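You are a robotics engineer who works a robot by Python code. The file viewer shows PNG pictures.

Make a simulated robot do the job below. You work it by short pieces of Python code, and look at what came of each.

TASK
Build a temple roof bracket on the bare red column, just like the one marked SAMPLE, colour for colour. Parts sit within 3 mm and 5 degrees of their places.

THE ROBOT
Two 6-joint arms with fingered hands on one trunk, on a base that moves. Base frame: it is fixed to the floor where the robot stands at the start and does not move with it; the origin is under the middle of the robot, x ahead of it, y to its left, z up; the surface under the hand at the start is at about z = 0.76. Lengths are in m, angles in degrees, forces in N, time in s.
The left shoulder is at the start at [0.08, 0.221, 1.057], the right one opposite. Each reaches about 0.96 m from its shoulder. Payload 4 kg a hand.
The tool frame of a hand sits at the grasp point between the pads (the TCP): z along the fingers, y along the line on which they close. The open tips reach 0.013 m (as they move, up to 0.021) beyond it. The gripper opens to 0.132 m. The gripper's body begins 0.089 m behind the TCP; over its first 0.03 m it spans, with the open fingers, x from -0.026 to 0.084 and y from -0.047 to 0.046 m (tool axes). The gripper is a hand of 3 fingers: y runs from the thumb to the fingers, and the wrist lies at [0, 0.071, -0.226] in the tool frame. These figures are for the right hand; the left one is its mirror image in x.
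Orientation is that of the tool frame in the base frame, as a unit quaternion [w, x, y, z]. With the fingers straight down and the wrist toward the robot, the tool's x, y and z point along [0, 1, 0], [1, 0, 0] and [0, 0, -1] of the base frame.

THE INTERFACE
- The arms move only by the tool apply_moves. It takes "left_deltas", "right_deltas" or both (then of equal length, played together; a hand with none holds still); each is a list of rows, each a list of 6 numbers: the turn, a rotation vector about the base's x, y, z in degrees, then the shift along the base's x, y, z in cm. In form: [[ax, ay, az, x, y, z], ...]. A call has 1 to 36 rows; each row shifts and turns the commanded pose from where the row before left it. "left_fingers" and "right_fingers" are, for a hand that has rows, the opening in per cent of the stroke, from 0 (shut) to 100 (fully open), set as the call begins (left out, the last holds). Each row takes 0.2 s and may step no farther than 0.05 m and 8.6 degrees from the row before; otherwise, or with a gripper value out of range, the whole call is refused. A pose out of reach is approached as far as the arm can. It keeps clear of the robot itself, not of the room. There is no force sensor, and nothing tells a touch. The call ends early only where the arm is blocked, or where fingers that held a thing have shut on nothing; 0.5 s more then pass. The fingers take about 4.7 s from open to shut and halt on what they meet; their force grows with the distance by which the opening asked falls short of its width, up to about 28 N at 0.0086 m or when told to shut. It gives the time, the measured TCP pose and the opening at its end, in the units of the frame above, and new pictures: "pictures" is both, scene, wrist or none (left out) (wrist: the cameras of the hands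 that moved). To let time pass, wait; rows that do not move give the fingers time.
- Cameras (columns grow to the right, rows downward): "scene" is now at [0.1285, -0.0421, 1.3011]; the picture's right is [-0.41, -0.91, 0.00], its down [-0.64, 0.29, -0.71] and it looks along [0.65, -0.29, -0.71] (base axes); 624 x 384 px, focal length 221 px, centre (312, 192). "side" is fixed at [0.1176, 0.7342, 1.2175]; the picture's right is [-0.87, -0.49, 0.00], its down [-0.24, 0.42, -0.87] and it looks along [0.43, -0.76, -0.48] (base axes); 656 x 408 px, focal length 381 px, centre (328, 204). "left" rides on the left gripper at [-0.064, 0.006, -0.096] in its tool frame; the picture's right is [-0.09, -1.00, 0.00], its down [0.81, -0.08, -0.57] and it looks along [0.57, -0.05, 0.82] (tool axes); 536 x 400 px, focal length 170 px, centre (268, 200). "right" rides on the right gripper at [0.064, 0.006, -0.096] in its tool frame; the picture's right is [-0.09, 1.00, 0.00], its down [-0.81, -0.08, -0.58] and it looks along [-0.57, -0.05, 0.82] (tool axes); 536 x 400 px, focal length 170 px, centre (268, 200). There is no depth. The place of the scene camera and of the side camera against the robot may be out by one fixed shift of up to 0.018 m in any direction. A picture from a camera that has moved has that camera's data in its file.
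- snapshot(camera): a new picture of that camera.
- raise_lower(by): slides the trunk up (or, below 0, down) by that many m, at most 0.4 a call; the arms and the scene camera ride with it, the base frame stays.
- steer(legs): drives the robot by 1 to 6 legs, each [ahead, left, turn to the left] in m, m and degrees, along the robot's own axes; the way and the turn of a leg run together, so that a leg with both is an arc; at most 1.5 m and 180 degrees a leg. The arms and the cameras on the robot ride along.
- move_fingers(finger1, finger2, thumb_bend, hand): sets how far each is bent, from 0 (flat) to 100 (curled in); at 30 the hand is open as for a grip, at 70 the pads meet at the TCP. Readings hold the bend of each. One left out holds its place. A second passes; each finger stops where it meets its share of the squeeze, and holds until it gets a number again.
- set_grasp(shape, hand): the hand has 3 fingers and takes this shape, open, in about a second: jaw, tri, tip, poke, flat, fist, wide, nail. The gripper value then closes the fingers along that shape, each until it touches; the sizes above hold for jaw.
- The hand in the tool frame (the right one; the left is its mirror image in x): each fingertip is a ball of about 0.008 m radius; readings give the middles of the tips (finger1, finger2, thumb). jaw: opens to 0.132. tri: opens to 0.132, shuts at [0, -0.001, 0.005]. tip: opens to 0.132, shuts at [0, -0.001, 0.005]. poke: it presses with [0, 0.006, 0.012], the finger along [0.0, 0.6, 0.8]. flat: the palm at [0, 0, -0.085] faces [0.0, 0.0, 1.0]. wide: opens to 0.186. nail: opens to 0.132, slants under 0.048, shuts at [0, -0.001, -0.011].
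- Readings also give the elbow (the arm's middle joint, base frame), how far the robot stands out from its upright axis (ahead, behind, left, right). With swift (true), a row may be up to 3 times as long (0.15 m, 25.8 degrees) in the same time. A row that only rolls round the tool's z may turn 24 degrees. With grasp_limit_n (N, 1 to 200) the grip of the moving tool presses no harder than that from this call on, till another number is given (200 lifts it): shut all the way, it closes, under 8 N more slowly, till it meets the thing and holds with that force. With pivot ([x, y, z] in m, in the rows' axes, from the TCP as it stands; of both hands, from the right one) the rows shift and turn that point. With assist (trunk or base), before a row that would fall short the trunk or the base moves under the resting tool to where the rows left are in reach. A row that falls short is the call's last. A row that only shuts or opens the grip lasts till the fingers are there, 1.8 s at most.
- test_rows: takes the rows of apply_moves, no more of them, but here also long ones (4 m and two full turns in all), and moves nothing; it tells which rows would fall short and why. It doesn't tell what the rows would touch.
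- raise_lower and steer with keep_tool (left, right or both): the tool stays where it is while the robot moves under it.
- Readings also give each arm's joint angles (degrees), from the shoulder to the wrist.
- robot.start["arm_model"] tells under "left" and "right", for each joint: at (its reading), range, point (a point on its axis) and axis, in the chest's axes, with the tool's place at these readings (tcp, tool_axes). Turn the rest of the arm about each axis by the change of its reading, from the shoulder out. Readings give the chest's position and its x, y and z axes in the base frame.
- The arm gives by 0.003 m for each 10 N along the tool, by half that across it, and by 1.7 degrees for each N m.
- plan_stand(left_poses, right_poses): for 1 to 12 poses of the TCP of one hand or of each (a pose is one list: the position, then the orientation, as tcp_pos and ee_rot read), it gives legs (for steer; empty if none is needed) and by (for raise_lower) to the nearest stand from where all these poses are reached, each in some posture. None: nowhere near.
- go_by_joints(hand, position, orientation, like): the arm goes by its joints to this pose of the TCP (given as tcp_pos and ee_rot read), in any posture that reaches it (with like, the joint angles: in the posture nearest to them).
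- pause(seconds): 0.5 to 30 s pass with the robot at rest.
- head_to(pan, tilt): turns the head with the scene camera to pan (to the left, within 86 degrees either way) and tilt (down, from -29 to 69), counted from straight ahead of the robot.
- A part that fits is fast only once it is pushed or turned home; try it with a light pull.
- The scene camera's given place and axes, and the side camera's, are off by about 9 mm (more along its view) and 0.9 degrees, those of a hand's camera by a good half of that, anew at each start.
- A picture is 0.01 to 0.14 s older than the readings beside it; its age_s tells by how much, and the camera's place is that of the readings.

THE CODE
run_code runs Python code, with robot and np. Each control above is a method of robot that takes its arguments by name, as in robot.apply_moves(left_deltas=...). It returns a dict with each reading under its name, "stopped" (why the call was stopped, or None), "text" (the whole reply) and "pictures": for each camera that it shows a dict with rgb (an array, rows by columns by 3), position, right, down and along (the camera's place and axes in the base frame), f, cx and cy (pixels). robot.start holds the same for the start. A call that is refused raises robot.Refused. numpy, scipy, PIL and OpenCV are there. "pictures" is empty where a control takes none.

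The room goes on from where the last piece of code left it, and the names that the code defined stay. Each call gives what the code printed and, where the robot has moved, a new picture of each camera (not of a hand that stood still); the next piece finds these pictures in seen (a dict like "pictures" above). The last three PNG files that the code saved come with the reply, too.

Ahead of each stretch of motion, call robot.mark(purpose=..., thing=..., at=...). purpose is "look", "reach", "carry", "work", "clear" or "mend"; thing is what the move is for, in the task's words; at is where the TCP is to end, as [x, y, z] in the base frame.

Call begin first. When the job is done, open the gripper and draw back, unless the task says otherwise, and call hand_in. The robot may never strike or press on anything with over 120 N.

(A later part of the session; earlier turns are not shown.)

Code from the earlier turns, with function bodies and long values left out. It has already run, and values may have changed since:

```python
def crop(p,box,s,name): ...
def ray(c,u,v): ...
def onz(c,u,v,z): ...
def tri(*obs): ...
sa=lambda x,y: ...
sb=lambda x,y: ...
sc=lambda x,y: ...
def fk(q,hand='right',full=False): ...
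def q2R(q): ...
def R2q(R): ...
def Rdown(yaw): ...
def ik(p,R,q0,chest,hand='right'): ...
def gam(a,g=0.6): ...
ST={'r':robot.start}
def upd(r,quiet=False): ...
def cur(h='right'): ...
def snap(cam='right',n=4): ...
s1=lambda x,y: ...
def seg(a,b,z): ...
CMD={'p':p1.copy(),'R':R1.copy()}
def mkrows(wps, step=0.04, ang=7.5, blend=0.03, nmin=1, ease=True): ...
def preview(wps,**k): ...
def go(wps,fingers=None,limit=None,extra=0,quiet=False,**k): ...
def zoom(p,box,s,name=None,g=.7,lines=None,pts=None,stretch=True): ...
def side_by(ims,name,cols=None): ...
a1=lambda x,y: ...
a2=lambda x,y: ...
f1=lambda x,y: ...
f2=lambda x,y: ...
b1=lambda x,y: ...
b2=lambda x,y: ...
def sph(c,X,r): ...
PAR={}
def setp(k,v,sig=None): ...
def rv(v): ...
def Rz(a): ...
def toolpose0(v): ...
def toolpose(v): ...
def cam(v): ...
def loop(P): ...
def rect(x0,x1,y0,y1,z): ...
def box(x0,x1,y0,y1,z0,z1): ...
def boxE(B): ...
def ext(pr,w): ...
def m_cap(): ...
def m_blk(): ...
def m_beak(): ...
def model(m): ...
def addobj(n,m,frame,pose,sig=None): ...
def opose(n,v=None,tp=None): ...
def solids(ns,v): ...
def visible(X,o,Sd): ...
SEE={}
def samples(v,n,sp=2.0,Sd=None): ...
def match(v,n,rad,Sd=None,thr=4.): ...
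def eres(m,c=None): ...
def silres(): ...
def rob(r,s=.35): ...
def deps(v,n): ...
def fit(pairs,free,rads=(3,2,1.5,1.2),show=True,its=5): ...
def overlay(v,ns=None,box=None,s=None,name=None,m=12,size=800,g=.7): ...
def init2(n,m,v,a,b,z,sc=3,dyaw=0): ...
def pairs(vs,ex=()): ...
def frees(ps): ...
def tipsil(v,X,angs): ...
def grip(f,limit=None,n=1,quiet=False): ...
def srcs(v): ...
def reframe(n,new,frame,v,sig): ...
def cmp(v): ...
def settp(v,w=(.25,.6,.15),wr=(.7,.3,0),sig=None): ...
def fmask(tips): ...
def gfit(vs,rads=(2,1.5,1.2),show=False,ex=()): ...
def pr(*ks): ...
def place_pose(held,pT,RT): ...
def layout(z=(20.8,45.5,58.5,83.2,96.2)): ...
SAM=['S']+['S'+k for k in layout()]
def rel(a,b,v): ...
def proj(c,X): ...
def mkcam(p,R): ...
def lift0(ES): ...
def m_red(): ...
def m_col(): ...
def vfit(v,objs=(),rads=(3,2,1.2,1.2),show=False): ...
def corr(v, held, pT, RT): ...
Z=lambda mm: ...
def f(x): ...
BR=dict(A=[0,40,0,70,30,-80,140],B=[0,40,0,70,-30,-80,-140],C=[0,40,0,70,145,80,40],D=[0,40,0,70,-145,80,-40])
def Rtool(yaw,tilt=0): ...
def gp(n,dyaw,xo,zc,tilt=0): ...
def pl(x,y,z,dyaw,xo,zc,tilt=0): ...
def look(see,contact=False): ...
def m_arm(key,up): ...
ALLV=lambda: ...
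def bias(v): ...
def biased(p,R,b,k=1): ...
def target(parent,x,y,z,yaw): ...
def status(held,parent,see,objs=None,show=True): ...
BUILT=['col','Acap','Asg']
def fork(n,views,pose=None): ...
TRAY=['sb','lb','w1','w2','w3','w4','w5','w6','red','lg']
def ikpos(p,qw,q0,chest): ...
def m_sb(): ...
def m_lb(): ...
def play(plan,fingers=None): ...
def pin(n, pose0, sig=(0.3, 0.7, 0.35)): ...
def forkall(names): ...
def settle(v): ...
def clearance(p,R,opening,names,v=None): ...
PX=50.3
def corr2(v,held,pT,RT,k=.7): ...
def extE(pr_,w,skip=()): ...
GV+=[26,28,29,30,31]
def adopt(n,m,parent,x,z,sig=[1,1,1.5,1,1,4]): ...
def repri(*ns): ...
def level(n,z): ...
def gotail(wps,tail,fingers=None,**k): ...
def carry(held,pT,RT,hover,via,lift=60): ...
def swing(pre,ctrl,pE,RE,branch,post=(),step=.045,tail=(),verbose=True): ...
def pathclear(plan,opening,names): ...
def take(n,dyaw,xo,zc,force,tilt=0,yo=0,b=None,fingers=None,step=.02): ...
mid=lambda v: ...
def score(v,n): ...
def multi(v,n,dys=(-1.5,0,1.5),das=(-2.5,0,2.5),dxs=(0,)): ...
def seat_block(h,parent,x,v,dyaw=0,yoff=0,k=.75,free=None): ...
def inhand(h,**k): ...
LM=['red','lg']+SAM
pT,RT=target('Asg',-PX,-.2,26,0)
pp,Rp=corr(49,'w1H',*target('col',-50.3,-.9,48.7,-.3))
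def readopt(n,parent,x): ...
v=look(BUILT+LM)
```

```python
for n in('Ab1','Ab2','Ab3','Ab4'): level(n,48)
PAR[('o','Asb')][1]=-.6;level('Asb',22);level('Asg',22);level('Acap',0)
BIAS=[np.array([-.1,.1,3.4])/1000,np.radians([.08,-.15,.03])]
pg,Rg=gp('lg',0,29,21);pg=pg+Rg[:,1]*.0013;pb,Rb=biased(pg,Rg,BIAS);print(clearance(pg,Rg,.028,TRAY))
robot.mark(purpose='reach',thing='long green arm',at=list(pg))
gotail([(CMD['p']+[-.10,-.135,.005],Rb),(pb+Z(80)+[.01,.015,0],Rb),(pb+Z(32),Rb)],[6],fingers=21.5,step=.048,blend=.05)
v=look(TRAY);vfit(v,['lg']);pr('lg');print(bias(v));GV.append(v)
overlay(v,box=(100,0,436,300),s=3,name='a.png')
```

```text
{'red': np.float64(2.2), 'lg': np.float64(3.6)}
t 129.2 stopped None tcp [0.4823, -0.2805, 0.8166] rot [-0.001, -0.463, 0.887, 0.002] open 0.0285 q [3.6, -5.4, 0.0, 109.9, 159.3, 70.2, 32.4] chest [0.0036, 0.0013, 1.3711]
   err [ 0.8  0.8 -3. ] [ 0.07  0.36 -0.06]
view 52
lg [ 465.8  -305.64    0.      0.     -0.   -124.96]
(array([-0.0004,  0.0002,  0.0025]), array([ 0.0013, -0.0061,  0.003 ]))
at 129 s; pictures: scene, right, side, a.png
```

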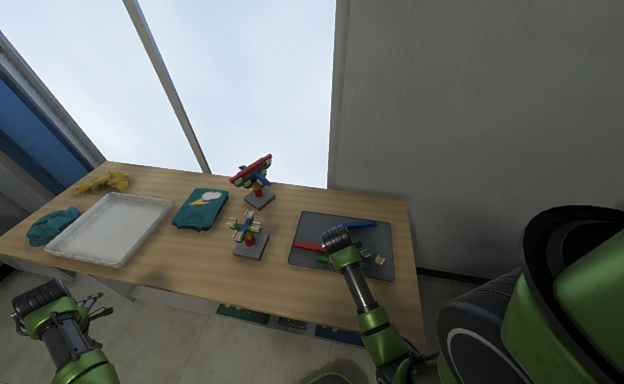

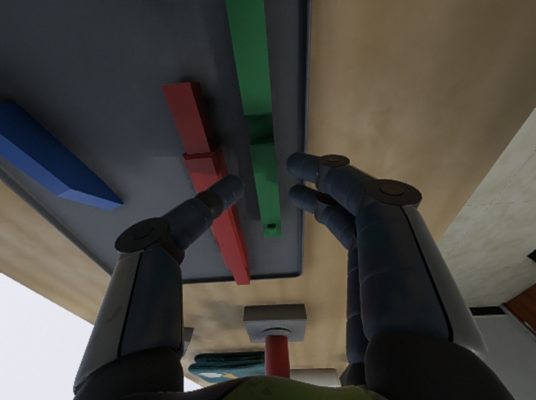

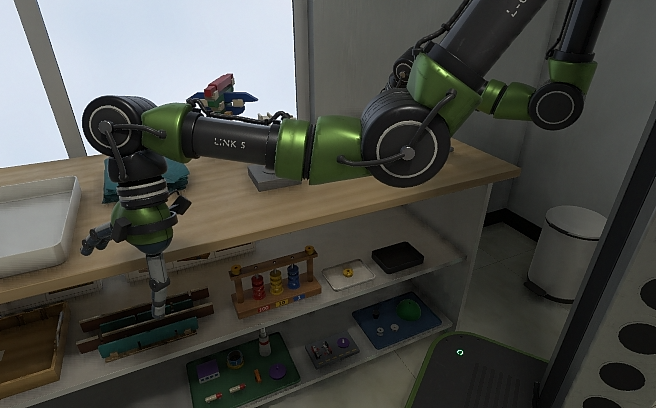

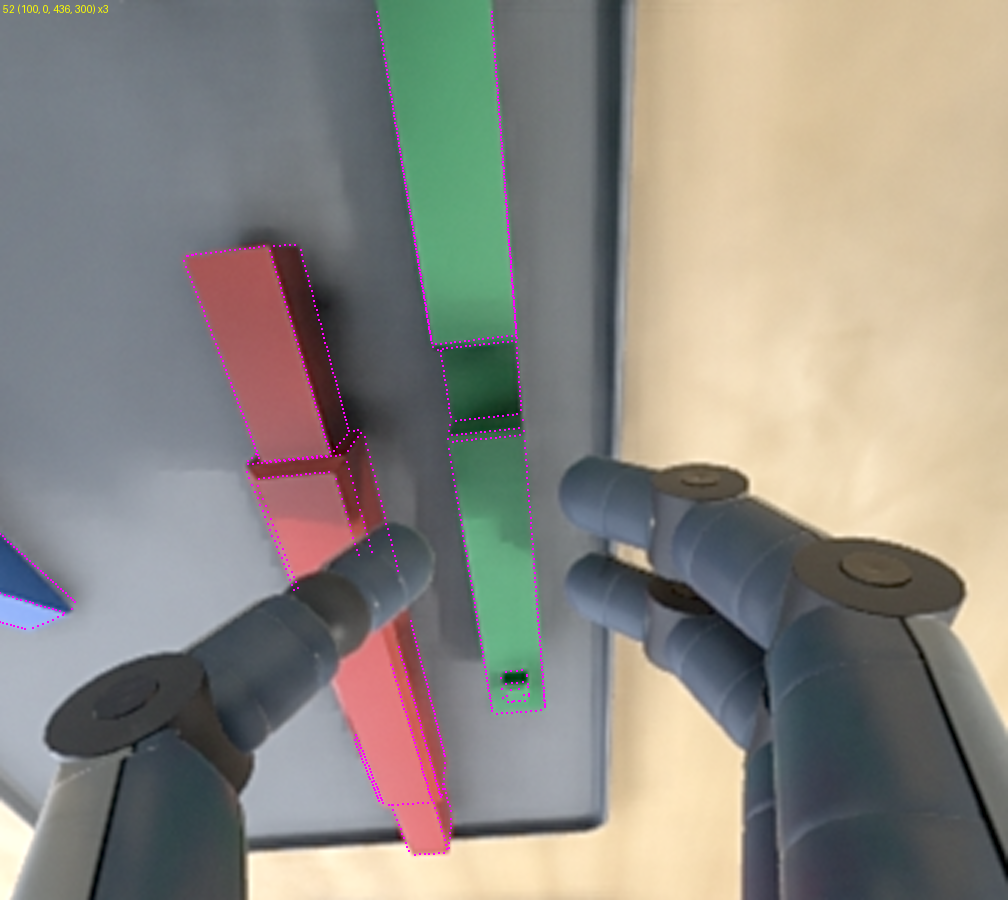

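```python
fit([(k,n) for k in(1,2,3,4,10,11,17,18,27,33,39,45,52) for n in SEE[k] if n in('lg','red','lb')],[('o','lg'),('o','red'),('o','lb'),'long','beam','beak','zb',('v',52),('v',45),('v',39)],rads=(1.5,1.2))
take('lg',0,29,21,10,yo=1.2,b=mid(52),step=.012)
inhand('lgH',das=(-3,-1.5,0,1.5,3));LM=['red']+SAM
pT,RT=target('col',.2,-.6,62,0)
robot.mark(purpose='carry',thing='long green arm',at=list(place_pose('lgH',pT,RT)[0]))
carry('lgH',pT,RT,14,[[-.17,-.23,.04],[-.015,-.02,.045]],lift=90)
v=status('lgH','col',BUILT+LM);multi(v,'lgH',das=(-1.5,0,1.5));print(rel('lgH','col',v));overlay(v,box=(100,0,436,300),s=4,name='a.png')
```

```text
('o', 'lg') [ 466.07 -305.92   -0.02    0.     -0.   -124.88] +- [0.03 0.02 0.02 0.02 0.02 0.03]
('o', 'red') [ 556.29 -262.99    0.02   -0.01   -0.03 -125.31] +- [0.02 0.04 0.02 0.02 0.02 0.01]
('o', 'lb') [ 600.62 -446.97   -0.01    0.02   -0.01 -108.2 ] +- [0.02 0.05 0.02 0.02 0.02 0.01]
long [105.08  90.03] +- [0.13 0.11]
beam [117.98   9.11  19.8   74.17  13.07  23.75   3.04] +- [0.06 0.01 0.05 0.04 0.01 0.06 0.02]
beak [107.95  73.97   5.89] +- [0.07 0.06 0.08]
zb [0.4  2.96] +- [0.04 0.04]
('v', 52) [ 0.18 -0.35  0.03 -0.03 -0.03  0.03] +- [0.05 0.05 0.12 0.04 0.04 0.02]
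('v', 45) [-0.61  0.4  -0.27 -0.03 -0.03  0.03] +- [0.05 0.08 0.12 0.04 0.05 0.01]
('v', 39) [ 0.04 -0.19 -0.24  0.04  0.04  0.02] +- [0.09 0.09 0.13 0.05 0.05 0.03]
1/lb:275,0.11 1/red:282,0.14 1/lg:281,0.16 2/lb:406,0.11 2/red:244,0.11 3/lb:234,0.07 3/red:27,0.34 4/lb:216,0.06 10/lb:117,0.11 10/red:59,0.18 11/lb:88,0.12 17/lb:466,0.08 17/red:325,0.14 17/lg:414,0.19 18/lb:133,0.11 18/red:369,0.19 18/lg:427,0.17 27/lb:380,0.07 27/red:127,0.25 27/lg:205,0.13 33/lb:175,0.10 33/red:136,0.17 33/lg:14,0.25 39/red:626,0.15 39/lg:223,0.08 45/lb:44,0.18 45/red:772,0.10 45/lg:5,0.39 52/lb:278,0.09 52/red:353,0.19 52/lg:353,0.12
t 130.5 stopped None tcp [0.4818, -0.2814, 0.7913] rot [-0.002, -0.463, 0.887, 0.002] open 0.0285 q [3.5, -5.8, 0.0, 106.0, 158.6, 66.2, 34.1] chest [0.0036, 0.0013, 1.3711]
   err mm [ 0.7 -0.4 -2. ] deg [ 0.02  0.46 -0.02]
view 53
{'red': 2.4, 'lg': 4.0}
lgH [ 28.92   1.19 -26.24   0.17   0.16   0.01]
t 131.9 stopped None tcp [0.4819, -0.2815, 0.7911] rot [-0.001, -0.463, 0.887, 0.002] open 0.0136 q [3.5, -5.8, 0.0, 106.0, 158.6, 66.1, 34.1] chest [0.0037, 0.0013, 1.3711]
   tips [[0.0119, 0.0141, 0.0058], [-0.0118, 0.0148, 0.0049], [0.0004, -0.0148, 0.0042]] [66.0, 66.0, 65.0]
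view 54
lgH scores [411, 411, 411, 411, 411, 334, 334, 334, 334, 334, 334, 334, 207, 142, 45, 37] [ 28.99   0.2  -25.68  -0.72  -0.06   0.95]
t 135.5 stopped None tcp [0.7174, 0.0242, 0.9585] rot [0.002, -0.442, 0.897, -0.003] open 0.0139 q [-26.4, 47.3, 0.0, 55.8, 144.1, 83.7, 61.9] chest [0.0043, 0.0017, 1.3709]
   err [ 0.3  0.6 -3. ] [0.1  0.41 0.14]
view 55
rel [-1.06 -0.06 74.57 -0.06  2.43 -0.36] inhand [ 27.92   0.6  -27.2   -0.54   2.34   0.5 ] bias [-0.3  0.1  3.3] [-0.09 -0.33 -0.05]
lgH scores [403, 403, 403, 403, 403, 402, 241, 237, 96, 85] [ 27.93   0.6  -27.21  -0.54   2.33   0.51]
[-1.06 -0.07 74.56 -0.06  2.42 -0.35]
at 136 s; pictures: scene, right, side, a.png
```

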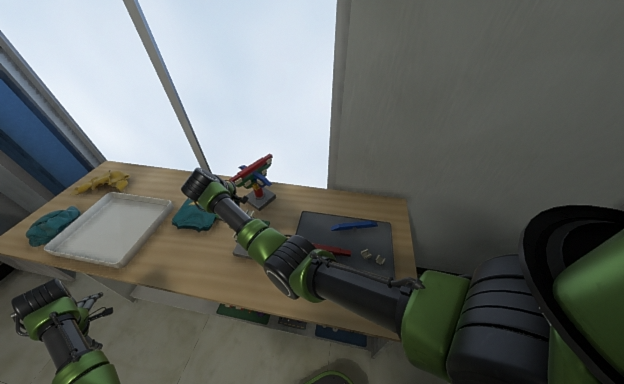

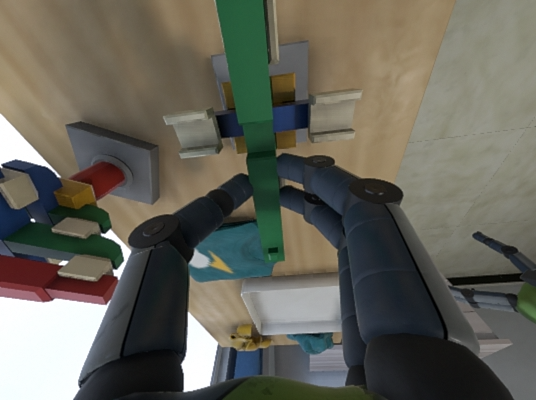

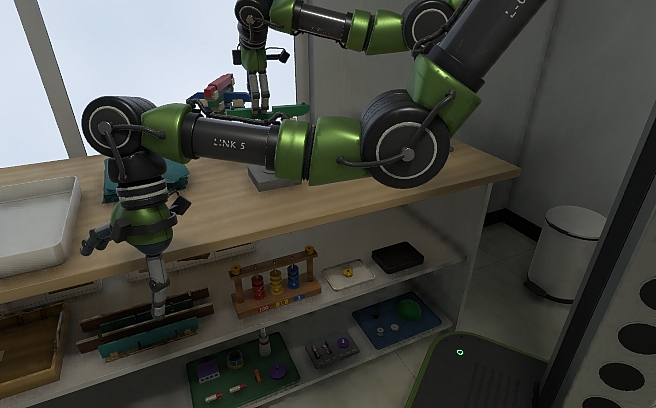

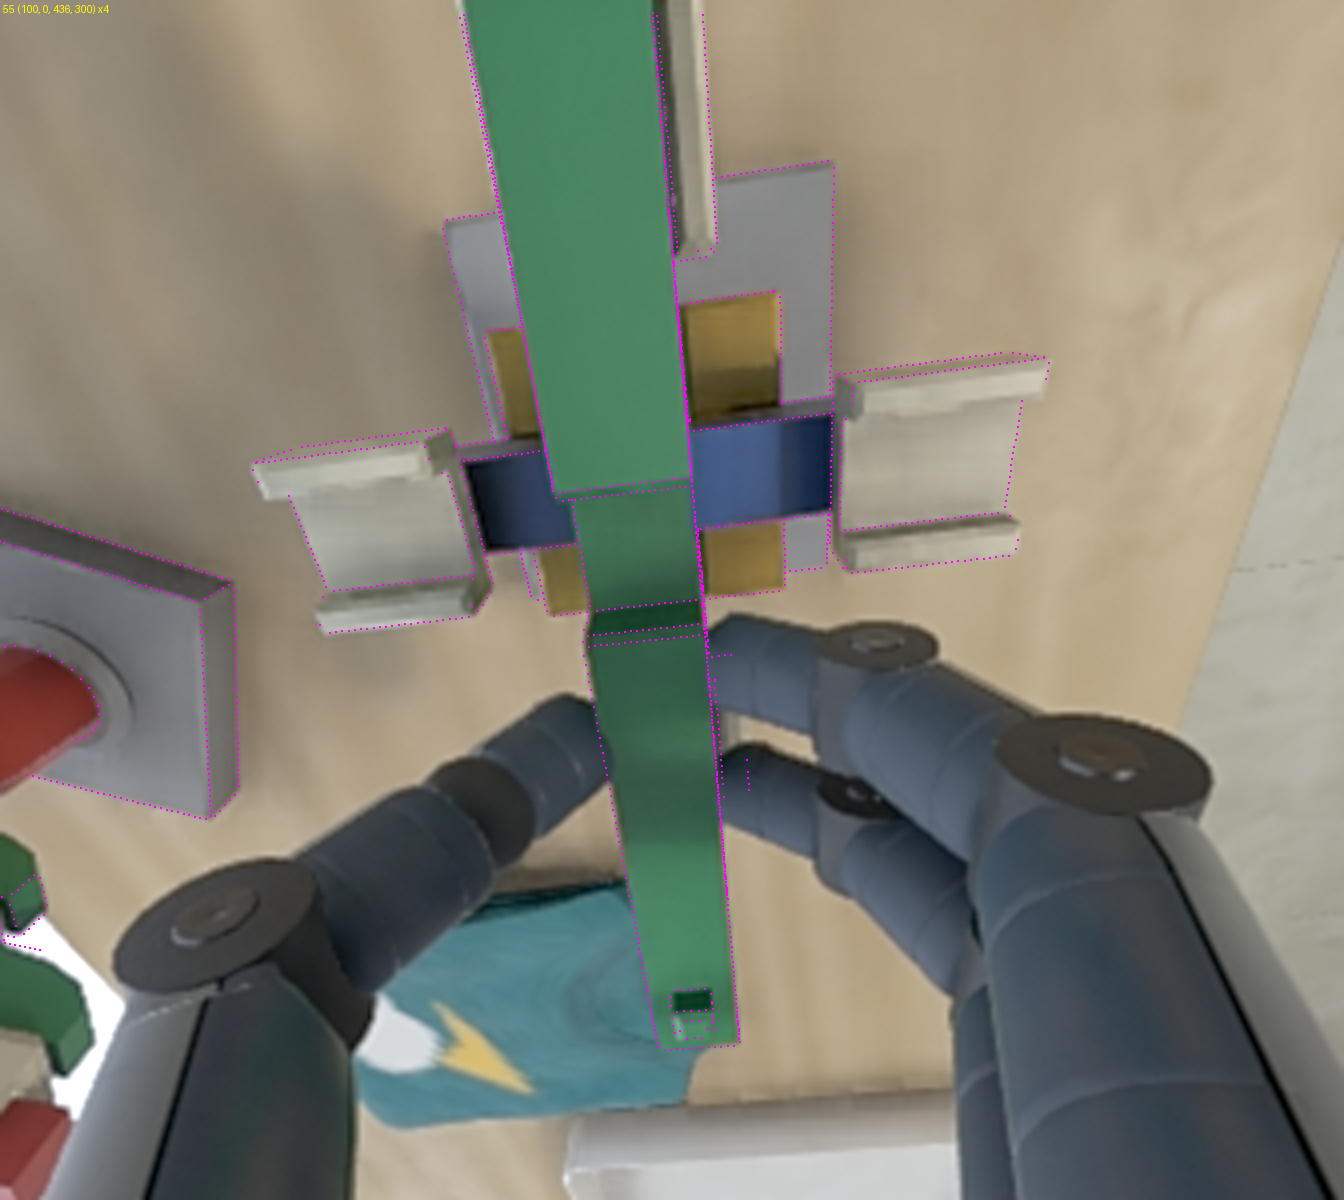

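```python
pp,Rp=corr(55,'lgH',pT,RT)
go([(pp+Z(10),Rp)],step=.003,ang=1.3,blend=0,ease=False)
v=status('lgH','col',BUILT+LM);r_=rel('lgH','col',v)
if abs(r_[1]+.6)+abs(r_[5])*1.1<1.5:
    pp,Rp=corr(v,'lgH',pT,RT)
    go([(pp+Z(8.5),Rp),(pp+Z(2.5),Rp)],step=.003,ang=1.3,blend=0,ease=False)
    v=status('lgH','col',BUILT+LM,['Ab1','Ab3','Ab4','Acap','Asb']);pr(*BUILT[1:])
```

```text
t 136.4 stopped None tcp [0.7166, 0.0237, 0.9525] rot [-0.014, -0.444, 0.896, -0.015] open 0.0139 q [-26.9, 48.6, 0.0, 52.4, 142.7, 83.5, 61.8] chest [0.0044, 0.0018, 1.3709]
   err mm [ 0.2 -0.2 -5.3] deg [0.03 0.05 0.03]
view 56
rel [ 0.54  0.1  71.6   0.42 -0.13  0.02] inhand [ 28.1    0.56 -26.81  -0.56   2.11   0.46] bias [-0.6  0.5  4.1] [ 0.1   0.06 -0.12]
t 137.4 stopped None tcp [0.7168, 0.0254, 0.9471] rot [-0.015, -0.446, 0.895, -0.011] open 0.0139 q [-26.9, 48.9, 0.0, 51.0, 143.2, 82.7, 62.4] chest [0.0043, 0.0017, 1.3709]
   err mm [ 0.6  1.  -3.6] deg [0.03 0.1  0.31]
view 57
rel [-1.17 -1.29 65.33 -0.08  0.14  0.13] inhand [ 27.97   0.69 -27.05  -0.4    2.31   0.51] bias [-0.8 -0.9  3. ] [ 0.01 -0.16 -0.2 ]
Acap [ 0.22 -0.   -0.15 -0.01 -0.   -0.22]
Asg [-0.26 -0.41 22.    0.    0.    0.11]
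Asb [-0.02 -0.6  21.94  0.03  0.   90.1 ]
Ab1 [49.92 -0.64 48.09  0.   -0.    0.31]
Ab2 [-50.53  -0.68  48.     0.     0.    -0.36]
Ab3 [ 0.26 49.58 48.06  0.03 -0.01 90.04]
Ab4 [  0.37 -51.26  47.98  -0.03  -0.01  89.76]
at 137 s; pictures: scene, right, side
```

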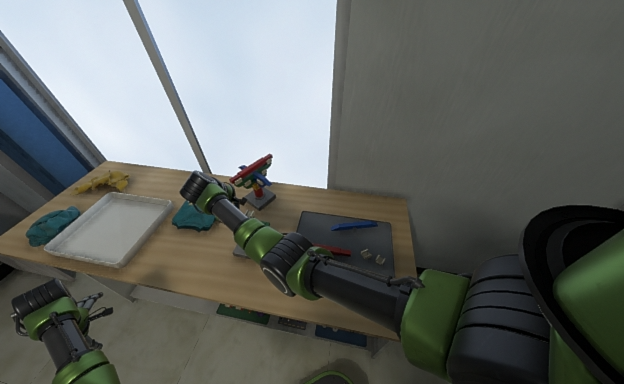

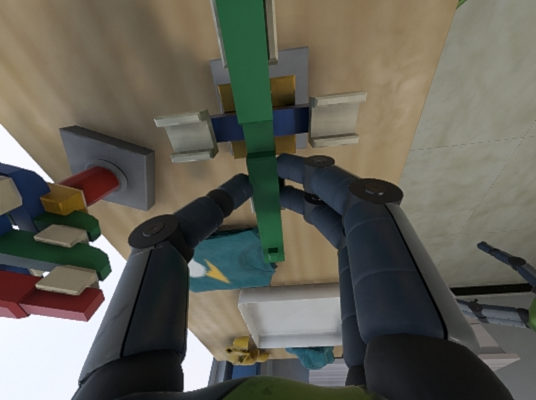

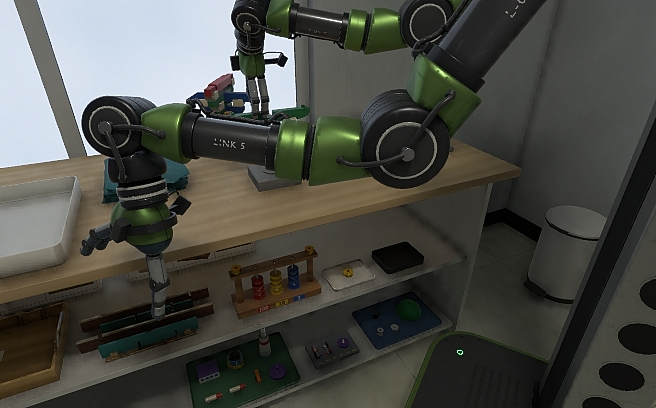

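```python
BIAS=[np.array([-.4,0,3.4])/1000,np.radians([.05,-.15,0])]
pT,RT=target('col',.25,-.6,62,0)
pp,Rp=corr2(57,'lgH',pT,RT,.6)
go([(pp+Z(2.2),Rp),(pp+Z(.4),Rp)],step=.0025,ang=1.3,blend=0,ease=False)
v=status('lgH','col',BUILT+LM,['Ab1','Ab3','Ab4','Acap','Asb']);pr(*BUILT[1:])
```

```text
t 138.1 stopped None tcp [0.7169, 0.0242, 0.9446] rot [-0.015, -0.441, 0.897, -0.011] open 0.0139 q [-26.8, 48.8, 0.0, 50.6, 143.1, 82.6, 63.0] chest [0.0043, 0.0017, 1.3709]
   err mm [ 0.8  0.9 -3.3] deg [ 0.19  0.07 -0.18]
view 58
rel [-0.05 -0.57 62.27 -0.2   0.01 -0.42] inhand [ 28.03   0.68 -26.95  -0.5    2.13   0.49] bias [-1.  -0.6  3.3] [-0.21 -0.13  0.21]
Acap [ 0.1  -0.54 -0.26 -0.    0.01 -0.03]
Asg [-0.26 -0.41 22.    0.    0.    0.11]
Asb [-0.08 -0.65 21.94  0.02  0.   90.1 ]
Ab1 [49.89 -0.54 48.11 -0.03 -0.   -0.06]
Ab2 [-50.53  -0.68  48.     0.     0.    -0.36]
Ab3 [ 0.14 49.59 48.08  0.02 -0.02 89.96]
Ab4 [  0.29 -51.2   48.01  -0.01  -0.01  89.74]
at 138 s; pictures: scene, right, side
```

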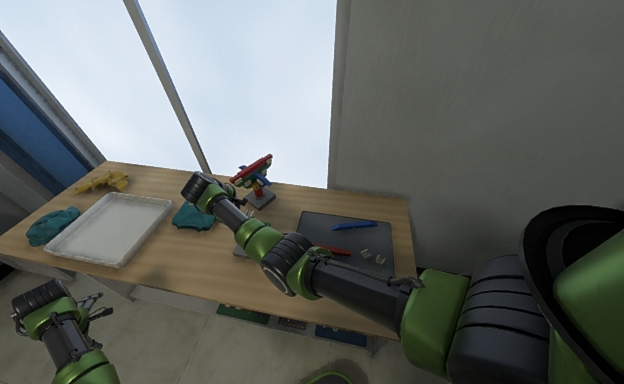

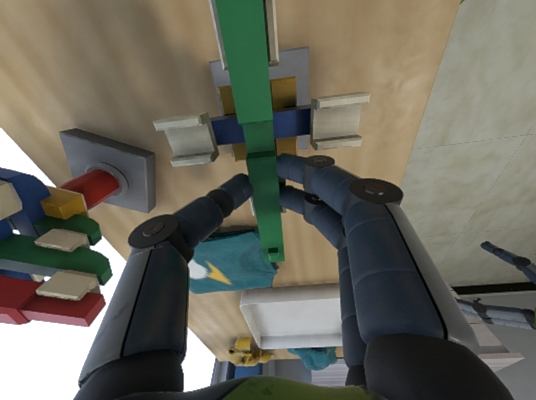

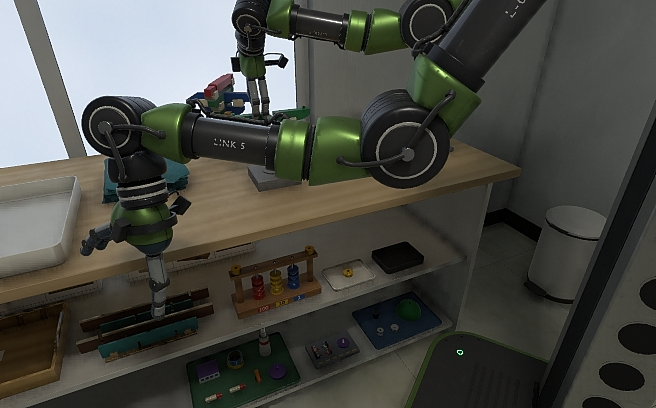

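```python
robot.mark(purpose='clear',thing='long green arm',at=list(CMD['p']+Z(35)))
grip(0,2);grip(23)
addobj('Alg','lg','col',[0,-.6,62,0,0,-.4],[1,1,1,.5,.5,1.5]);BUILT.append('Alg')
v=look(BUILT+LM);vfit(v,['Alg','Ab1','Ab3','Ab4','Acap','Asb']);multi(v,'Alg',dys=(-1,0,1),das=(-1.2,0,1.2));pr(*BUILT[1:]);print(bias(v))
overlay(v,box=(120,0,410,280),s=4,name='a.png')
ch=np.array(ST['r']['chest position'])
for tl in(0,-3):
    pg,Rg=gp('lb',0,-33,21,tl);print(ik(pg,Rg,BR['A'],ch),ik(pg+Z(70),Rg,BR['A'],ch),clearance(pg,Rg,.03,TRAY))
    pg,Rg=pl(0,0,62,90,-33,21,tl);print(clearance(pg,Rg,.016,BUILT),clearance(pg,Rg,.03,BUILT))
pg,Rg=gp('lb',0,-33,21,0);pb,Rb=biased(pg,Rg,BIAS)
plan=swing(Z(35),[CMD['p']+Z(110),pb+Z(250)],pb+Z(65),Rb,'A',[pb+Z(28)])
print(pathclear(plan,.03,BUILT+TRAY))
```

```text
t 139.0 stopped None tcp [0.7167, 0.0241, 0.9447] rot [-0.016, -0.442, 0.897, -0.011] open 0.0138 q [-26.8, 48.8, 0.0, 50.6, 143.1, 82.6, 63.0] chest [0.0041, 0.0017, 1.3709]
   tips [[0.0119, 0.0141, 0.0058], [-0.012, 0.0152, 0.005], [-0.0001, -0.0179, 0.0041]] [66.0, 66.0, 66.0]
t 140.2 stopped None tcp [0.7166, 0.024, 0.9443] rot [-0.016, -0.442, 0.897, -0.011] open 0.0299 q [-26.8, 48.8, 0.0, 50.6, 143.1, 82.6, 63.0] chest [0.0042, 0.0017, 1.3709]
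   tips [[0.0125, 0.0227, 0.0056], [-0.0123, 0.0226, 0.0045], [0.0008, -0.0238, 0.0037]] [61.0, 61.0, 61.0]
view 59
Alg scores [435, 435, 435, 435, 435, 429, 361, 250, 159, 159] [ 0.25 -0.24 62.31  0.03 -0.01 -0.27]
Acap [ 0.21  0.11 -0.07  0.   -0.01 -0.2 ]
Asg [-0.26 -0.41 22.    0.    0.    0.11]
Asb [ 0.01 -0.6  21.92  0.03  0.   90.14]
Ab1 [50.02 -0.48 48.    0.05  0.    0.2 ]
Ab2 [-50.53  -0.68  48.     0.     0.    -0.36]
Ab3 [ 0.24 49.46 48.06  0.02 -0.01 90.01]
Ab4 [  0.4  -51.35  48.01   0.01  -0.02  89.73]
Alg [ 0.25 -0.24 62.31  0.03 -0.01 -0.27]
(array([-0.0005, -0.0005,  0.0037]), array([-0.0027, -0.0025,  0.0032]))
(array([ 28.2179,  18.8475,   0.    ,  75.125 ,   7.7669, -54.817 , 167.7324]), np.float64(6.044233153918312e-13)) (array([ 28.2028,  19.5423,   0.    ,  85.8043,   6.9291, -66.0969, 169.4186]), np.float64(2.6047927784521327e-11)) {'lb': np.float64(5.9)}
{'Ab1': np.float64(10.3), 'Ab2': np.float64(10.8), 'Ab3': np.float64(5.2), 'Alg': np.float64(3.5)} {'Ab1': np.float64(5.3), 'Ab2': np.float64(10.8), 'Ab3': np.float64(5.2), 'Alg': np.float64(3.5)}
(array([ 29.5426,  19.2237,   0.    ,  74.5275,  11.5245, -55.334 , 166.4617]), np.float64(2.212670547787995e-13)) (array([ 29.527 ,  19.8777,   0.    ,  85.2602,  10.3108, -66.5137, 168.9424]), np.float64(4.996127115504741e-13)) {'lb': np.float64(5.9)}
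{'Ab1': np.float64(10.3), 'Ab2': np.float64(10.8), 'Ab3': np.float64(4.6), 'Alg': np.float64(3.8)} {'Ab1': np.float64(5.9), 'Ab2': np.float64(10.7), 'Ab3': np.float64(4.6), 'Alg': np.float64(3.9)}
ends [-27.  50.   0.  54. 143.  86.  60.] 0.0 [ 28.  19.   0.  85.   7. -65. 169.] 0.0
[0.716 0.023 0.983] [-27.  50.   0.  54. 143.  86.  60.] 0.0 x [-0.61 -0.79  0.04] z [-0.02 -0.04 -1.  ] elbow [ 0.36 -0.08  1.16] wrist [0.66 0.07 1.21]
[ 0.707 -0.014  1.013] [-29.  20.   0.  94. 121.  61.  78.] 0.0 x [-0.41 -0.82 -0.41] z [ 0.68  0.02 -0.73] elbow [ 0.22 -0.14  1.04] wrist [0.51 0.02 1.14]
[ 0.683 -0.107  1.025] [-21.   3.   0. 104.  98.  36.  97.] 0.0 x [-0.18 -0.9  -0.39] z [ 0.89  0.02 -0.45] elbow [ 0.14 -0.2   1.  ] wrist [ 0.45 -0.08  1.07]
[ 0.653 -0.228  1.018] [ -2.  -6.   0. 110.  75.  10. 115.] 0.0 x [-0.09 -0.97 -0.21] z [ 0.92 -0.   -0.39] elbow [ 0.08 -0.22  1.  ] wrist [ 0.42 -0.21  1.04]
[ 0.623 -0.348  0.99 ] [ 19.  -7.   0. 113.  53. -15. 133.] 0.0 x [-0.11 -0.99 -0.06] z [ 0.83 -0.07 -0.55] elbow [ 0.08 -0.22  1.  ] wrist [ 0.4  -0.33  1.05]
[ 0.599 -0.441  0.937] [ 30.   2.   0. 108.  30. -40. 151.] 0.0 x [-0.18 -0.98 -0.  ] z [ 0.56 -0.1  -0.82] elbow [ 0.12 -0.24  1.  ] wrist [ 0.42 -0.41  1.08]
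[ 0.59  -0.478  0.859] [ 28.  19.   0.  85.   7. -65. 169.] 0.0 x [-0.31 -0.95 -0.  ] z [ 0.  0. -1.] elbow [ 0.22 -0.3   1.03] wrist [ 0.52 -0.46  1.08]
24 ang 8.5 right hand would fall short: row 14, 15, 16, 17, 18, 19, 21 (row 14: the arm can't take that pose from this posture; short by 0.027 m and 3.0 degrees; another posture of the arm reaches the last pose; with assist the robot looks for a place from which the rows are in reach)
right fingertips at the last pose, as now bent (base frame): [[0.565, -0.483, 0.813], [0.572, -0.46, 0.813], [0.613, -0.486, 0.814]]
[5.0, 5.0, 13.2, 99, 99, 99, 99, 99, 99, 99, 99, 99, 99, 99, 99, 99, 99, 99, 99, 99, 99, 99, 99, 99, 99, 99, 99, 99, 99, 99, 99, 99, 99, 99, 99, 99, 99, 99, 99, 99, 99, 99, 99, 99, 99, 99, 99, 14.5]
at 140 s; pictures: scene, right, side, a.png
```

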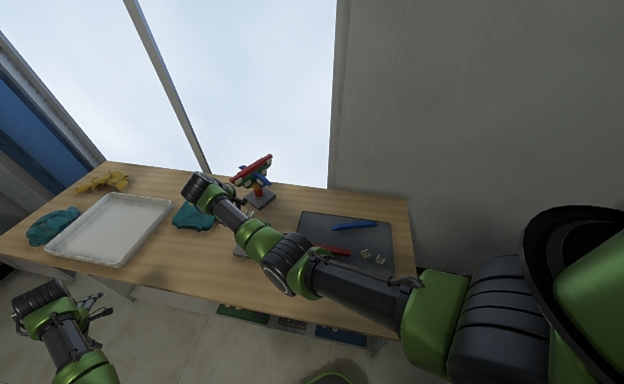

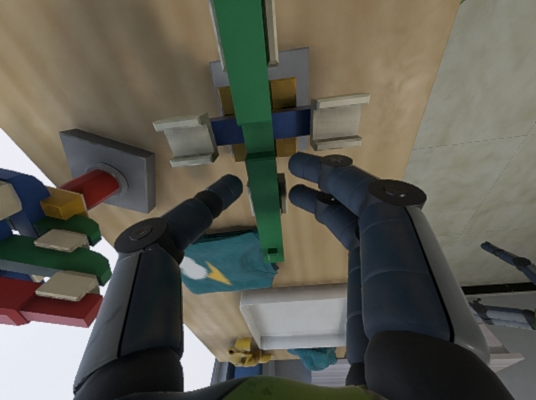

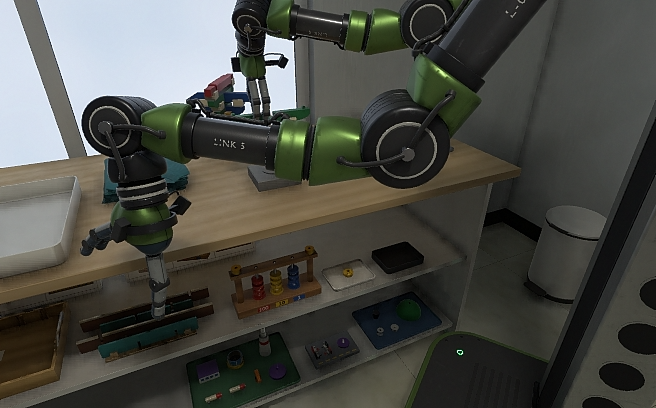

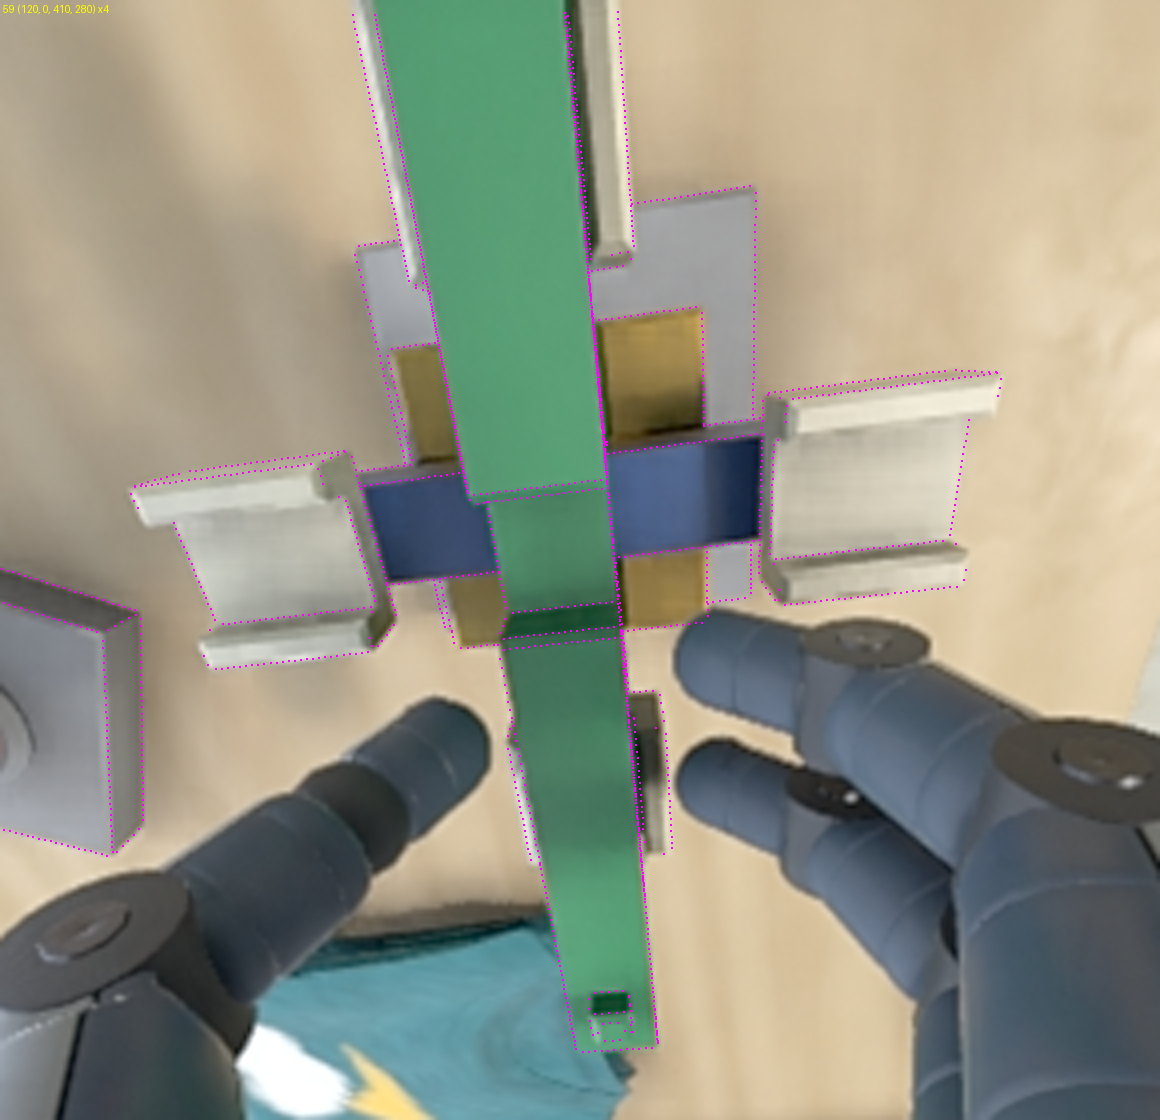

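```python
level('Alg',62);repri(*BUILT[1:])
robot.mark(purpose='reach',thing='long blue arm',at=list(pg))
play(plan)
v=look(TRAY+['col']+SAM);vfit(v,['lb']);pr('lb');print(bias(v))
overlay(v,box=(100,0,436,400),s=3,name='a.png')
```

```text
t 143.6 stopped None tcp [0.6394, -0.2747, 1.007] rot [0.402, -0.54, 0.65, -0.352] open 0.0303 q [6.6, -8.0, 0.0, 112.0, 75.9, 0.9, 112.5] chest [0.003, 0.001, 1.3707]
t: 143.6
left_tcp_pos: [0.5992, 0.5061, 0.826]
left_ee_rot: [0.104, 0.686, 0.685, 0.223]
left_opening: 0.132
left_shape: jaw
left_bend: [30.0, 30.0, 30.0]
left_fingertips: [[-0.012, 0.0739, 0.0054], [0.0118, 0.0744, 0.0056], [-0.0005, -0.075, 0.004]]
left_joint angles: [27.1, 25.1, 0.0, 73.0, -14.3, -105.6, -26.8]
left_elbow: [0.2515, 0.3074, 1.0495]
right_tcp_pos: [0.6394, -0.2747, 1.007]
right_ee_rot: [0.402, -0.54, 0.65, -0.352]
right_opening: 0.0303
right_shape: jaw
right_bend: [61.0, 61.0, 61.0]
right_fingertips: [[0.0119, 0.0239, 0.0053], [-0.0123, 0.0226, 0.0045], [0.0008, -0.0238, 0.0037]]
right_joint angles: [6.6, -8.0, 0.0, 112.0, 75.9, 0.9, 112.5]
right_elbow: [0.0655, -0.2155, 0.9948]
right hand out of reach, approached as far as the arm can: row 14 (row 14: the arm can't take that pose from this posture; short by 0.025 m and 3.0 degrees)
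right joints allow a turn about the tool's z of: [140.0, -360.0]
trunk travel left (down, up): [-0.624, 0.216]
robot x, y, heading: [0.0036, -0.0004, 0.1]
stands out: [0.679, 0.29, 0.532, 0.361]
chest position: [0.003, 0.001, 1.3707]
chest axes: [[1.0, 0.0, -0.0022], [0.0, 1.0, -0.0006], [0.0022, 0.0006, 1.0]]
head pan, tilt: [-24.3, 44.7]
Traceback (most recent call last):
  File "code74", line 4, in <module>
    play(plan)
    ~~~~^^^^^^
  File "code43", line 6, in play
    CMD['p'],CMD['R']=cur();print(r['text']);raise RuntimeError('stopped')
                                             ^^^^^^^^^^^^^^^^^^^^^^^^^^^^^
RuntimeError: stopped
at 144 s; pictures: scene, right, side
```

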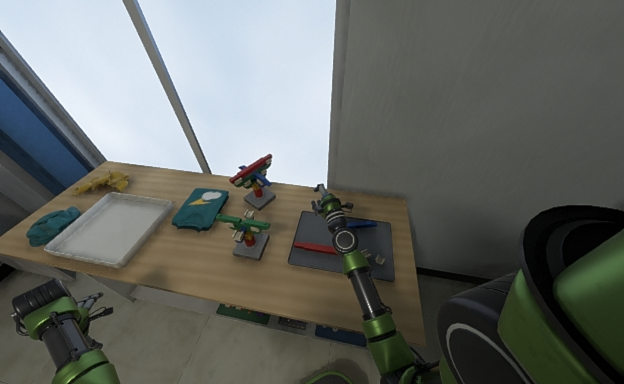

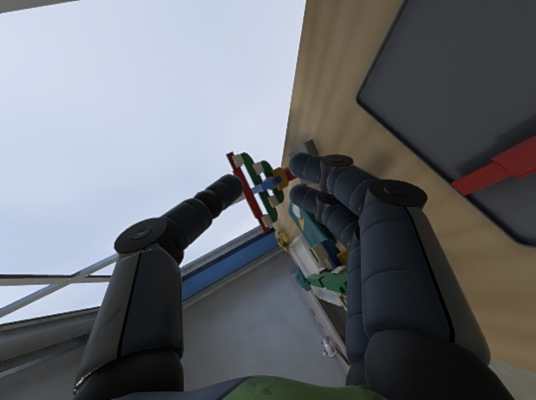

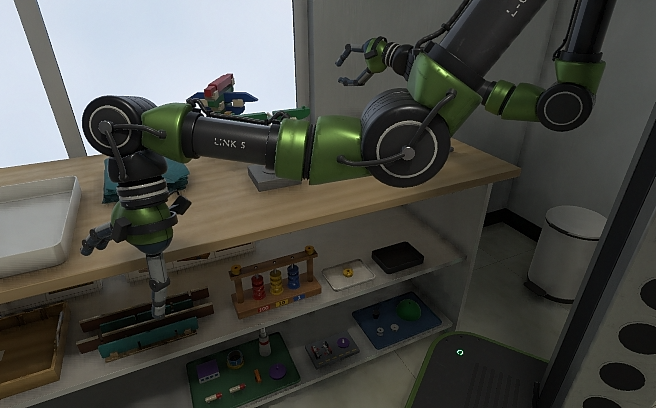

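```python
def byjoints(p,R,branch,run=True):
    c=np.array(ST['r']['chest position']);q0=np.array(ST['r']['right_joint angles']);q1,e=ik(p,R,BR[branch],c);print(np.round(q1),e)
    a=CMD['p'];d=(p-a)/np.linalg.norm(p-a)
    for s in np.linspace(0,1,7):
        x=fk(q0+(q1-q0)*s)[0]+c;print(np.round(x,3),round(np.linalg.norm(np.cross(x-a,d)),3))
    if run and e<.5:
        r=upd(robot.go_by_joints(hand='right',position=[float(x) for x in p],orientation=[float(x) for x in R2q(R)],like=[float(x) for x in q1]))
        if r['stopped']: CMD['p'],CMD['R']=cur();raise RuntimeError(r['text'])
        CMD['p'],CMD['R']=p.copy(),R.copy();BIAS[0]=np.zeros(3);BIAS[1]=np.zeros(3)
robot.mark(purpose='reach',thing='long blue arm',at=list(pg))
byjoints(pg+Z(50),Rg,'A')
v=look(TRAY+['col']+SAM);vfit(v,['lb']);pr('lb');print(bias(v))
overlay(v,box=(100,0,436,400),s=3,name='a.png')
```

```text
[ 28.  19.   0.  83.   7. -63. 169.] 2.1047462493287988e-11
[ 0.638 -0.275  1.009] 0.002
[ 0.662 -0.281  0.986] 0.028
[ 0.675 -0.299  0.953] 0.052
[ 0.676 -0.331  0.915] 0.065
[ 0.662 -0.375  0.879] 0.062
[ 0.632 -0.426  0.853] 0.04
[ 0.59  -0.478  0.84 ] 0.0
t 146.6 stopped None tcp [0.591, -0.4785, 0.8402] rot [0.0, -0.587, 0.81, 0.001] open 0.0304 q [28.1, 19.0, 0.0, 83.8, 7.2, -63.3, 169.2] chest [0.0045, 0.0007, 1.3715]
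view 60
lb [ 601.01 -448.17    0.     -0.      0.   -108.06]
(array([-0.0004,  0.001 , -0.0004]), array([ 0.0009, -0.0009, -0.0015]))
at 147 s; pictures: scene, right, side, a.png
```

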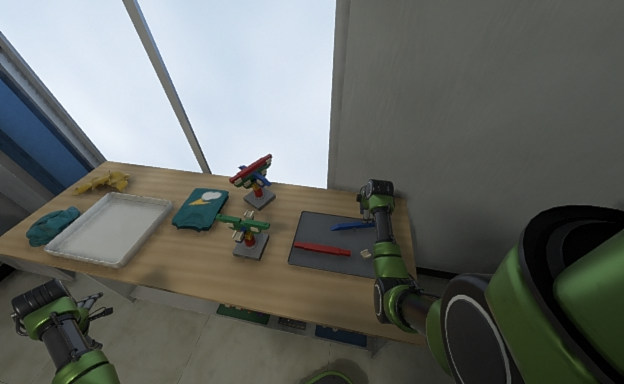

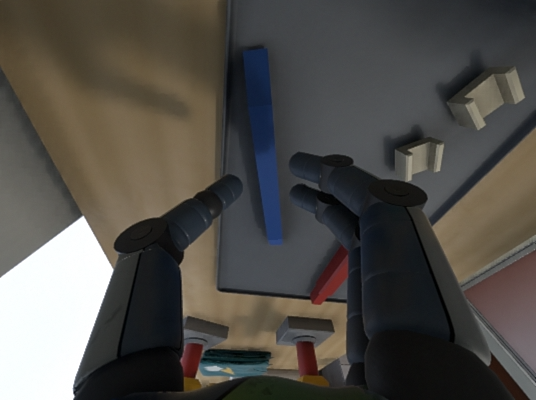

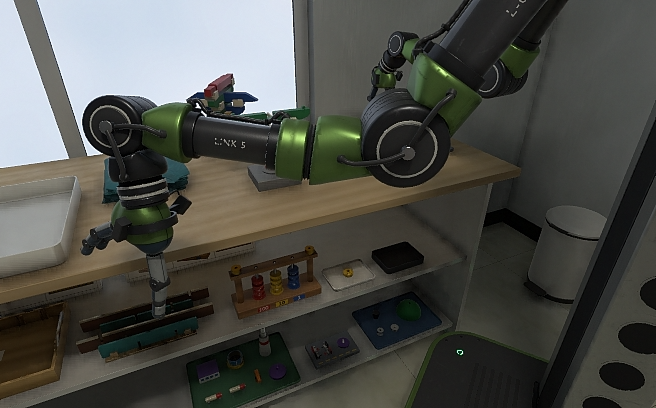

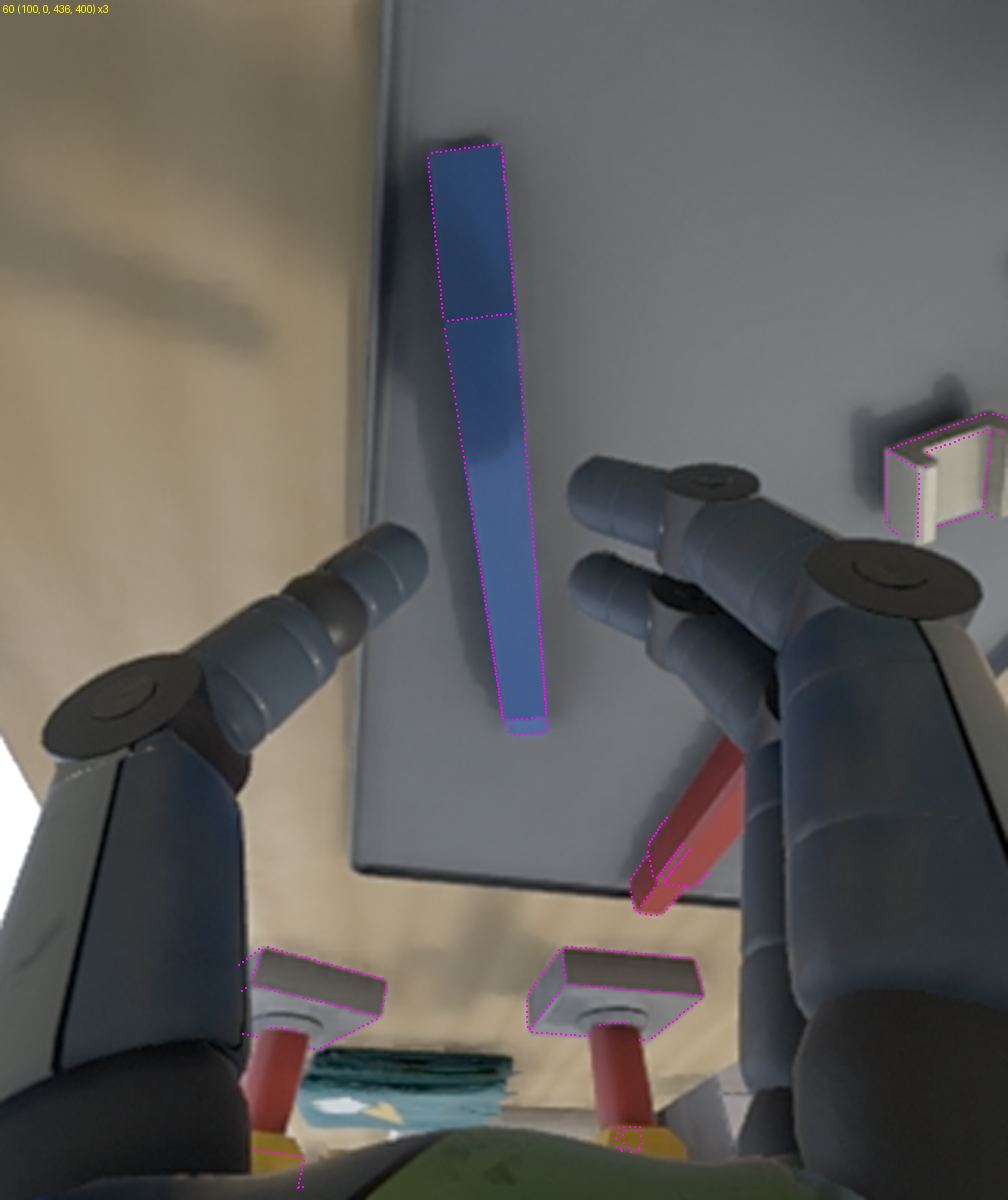

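```python
SEE[60]=list(TRAY)
take('lb',0,-33,21,10,b=mid(60),step=.025)
inhand('lbH',das=(-3,-1.5,0,1.5,3));LM=['red']
pT,RT=target('col',.3,-.3,62,89.9)
robot.mark(purpose='carry',thing='long blue arm',at=list(place_pose('lbH',pT,RT)[0]))
carry('lbH',pT,RT,34,[[-.07,-.24,.07],[-.008,-.025,.072]],lift=70)
v=status('lbH','col',BUILT+LM);multi(v,'lbH',das=(-1.5,0,1.5));print(rel('lbH','col',v));overlay(v,box=(60,0,476,340),s=4,name='a.png')
```

```text
t 147.9 stopped None tcp [0.5897, -0.4785, 0.7908] rot [0.0, -0.587, 0.81, 0.001] open 0.0304 q [28.1, 18.6, 0.0, 75.8, 7.8, -55.1, 167.9] chest [0.0045, 0.0007, 1.3715]
   err mm [-0.6  0.5  0.8] deg [ 0.09  0.07 -0.07]
view 61
{'lb': 5.9}
lbH [-31.76   0.22 -25.83   0.09   0.1    0.06]
t 149.3 stopped None tcp [0.5896, -0.4785, 0.7906] rot [0.0, -0.587, 0.81, 0.001] open 0.0132 q [28.1, 18.6, 0.0, 75.8, 7.8, -55.1, 167.9] chest [0.0046, 0.0007, 1.3715]
   tips [[0.0119, 0.0172, 0.0055], [-0.0115, 0.0151, 0.0057], [0.0, -0.0137, 0.0045]] [65.0, 65.0, 67.0]
view 62
lbH scores [209, 209, 209, 209, 209, 209, 209, 209, 204, 202, 197, 176, 175, 42, 30, 24] [-32.24   0.04 -25.22   2.19   0.44  -1.42]
t 154.9 stopped None tcp [0.726, -0.0167, 0.978] rot [0.019, 0.952, -0.304, -0.003] open 0.013 q [-14.1, 44.2, 0.0, 65.6, 23.6, -79.7, 141.5] chest [0.0048, 0.001, 1.3712]
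   err [-0.7  1.2  0.2] [0.04 0.03 0.02]
view 63
rel [ 0.68 -0.13 95.3  -1.98 -3.09 90.28] inhand [-31.42  -0.18 -26.87   0.2   -2.58  -1.01] bias [ 0.7 -0.3 -1. ] [0.04 0.07 0.08]
lbH scores [222, 221, 221, 221, 221, 218, 216, 101, 79, 74] [-31.42  -0.18 -26.87   0.2   -2.58  -1.01]
[ 0.68 -0.13 95.3  -1.98 -3.09 90.28]
at 155 s; pictures: scene, right, side, a.png
```

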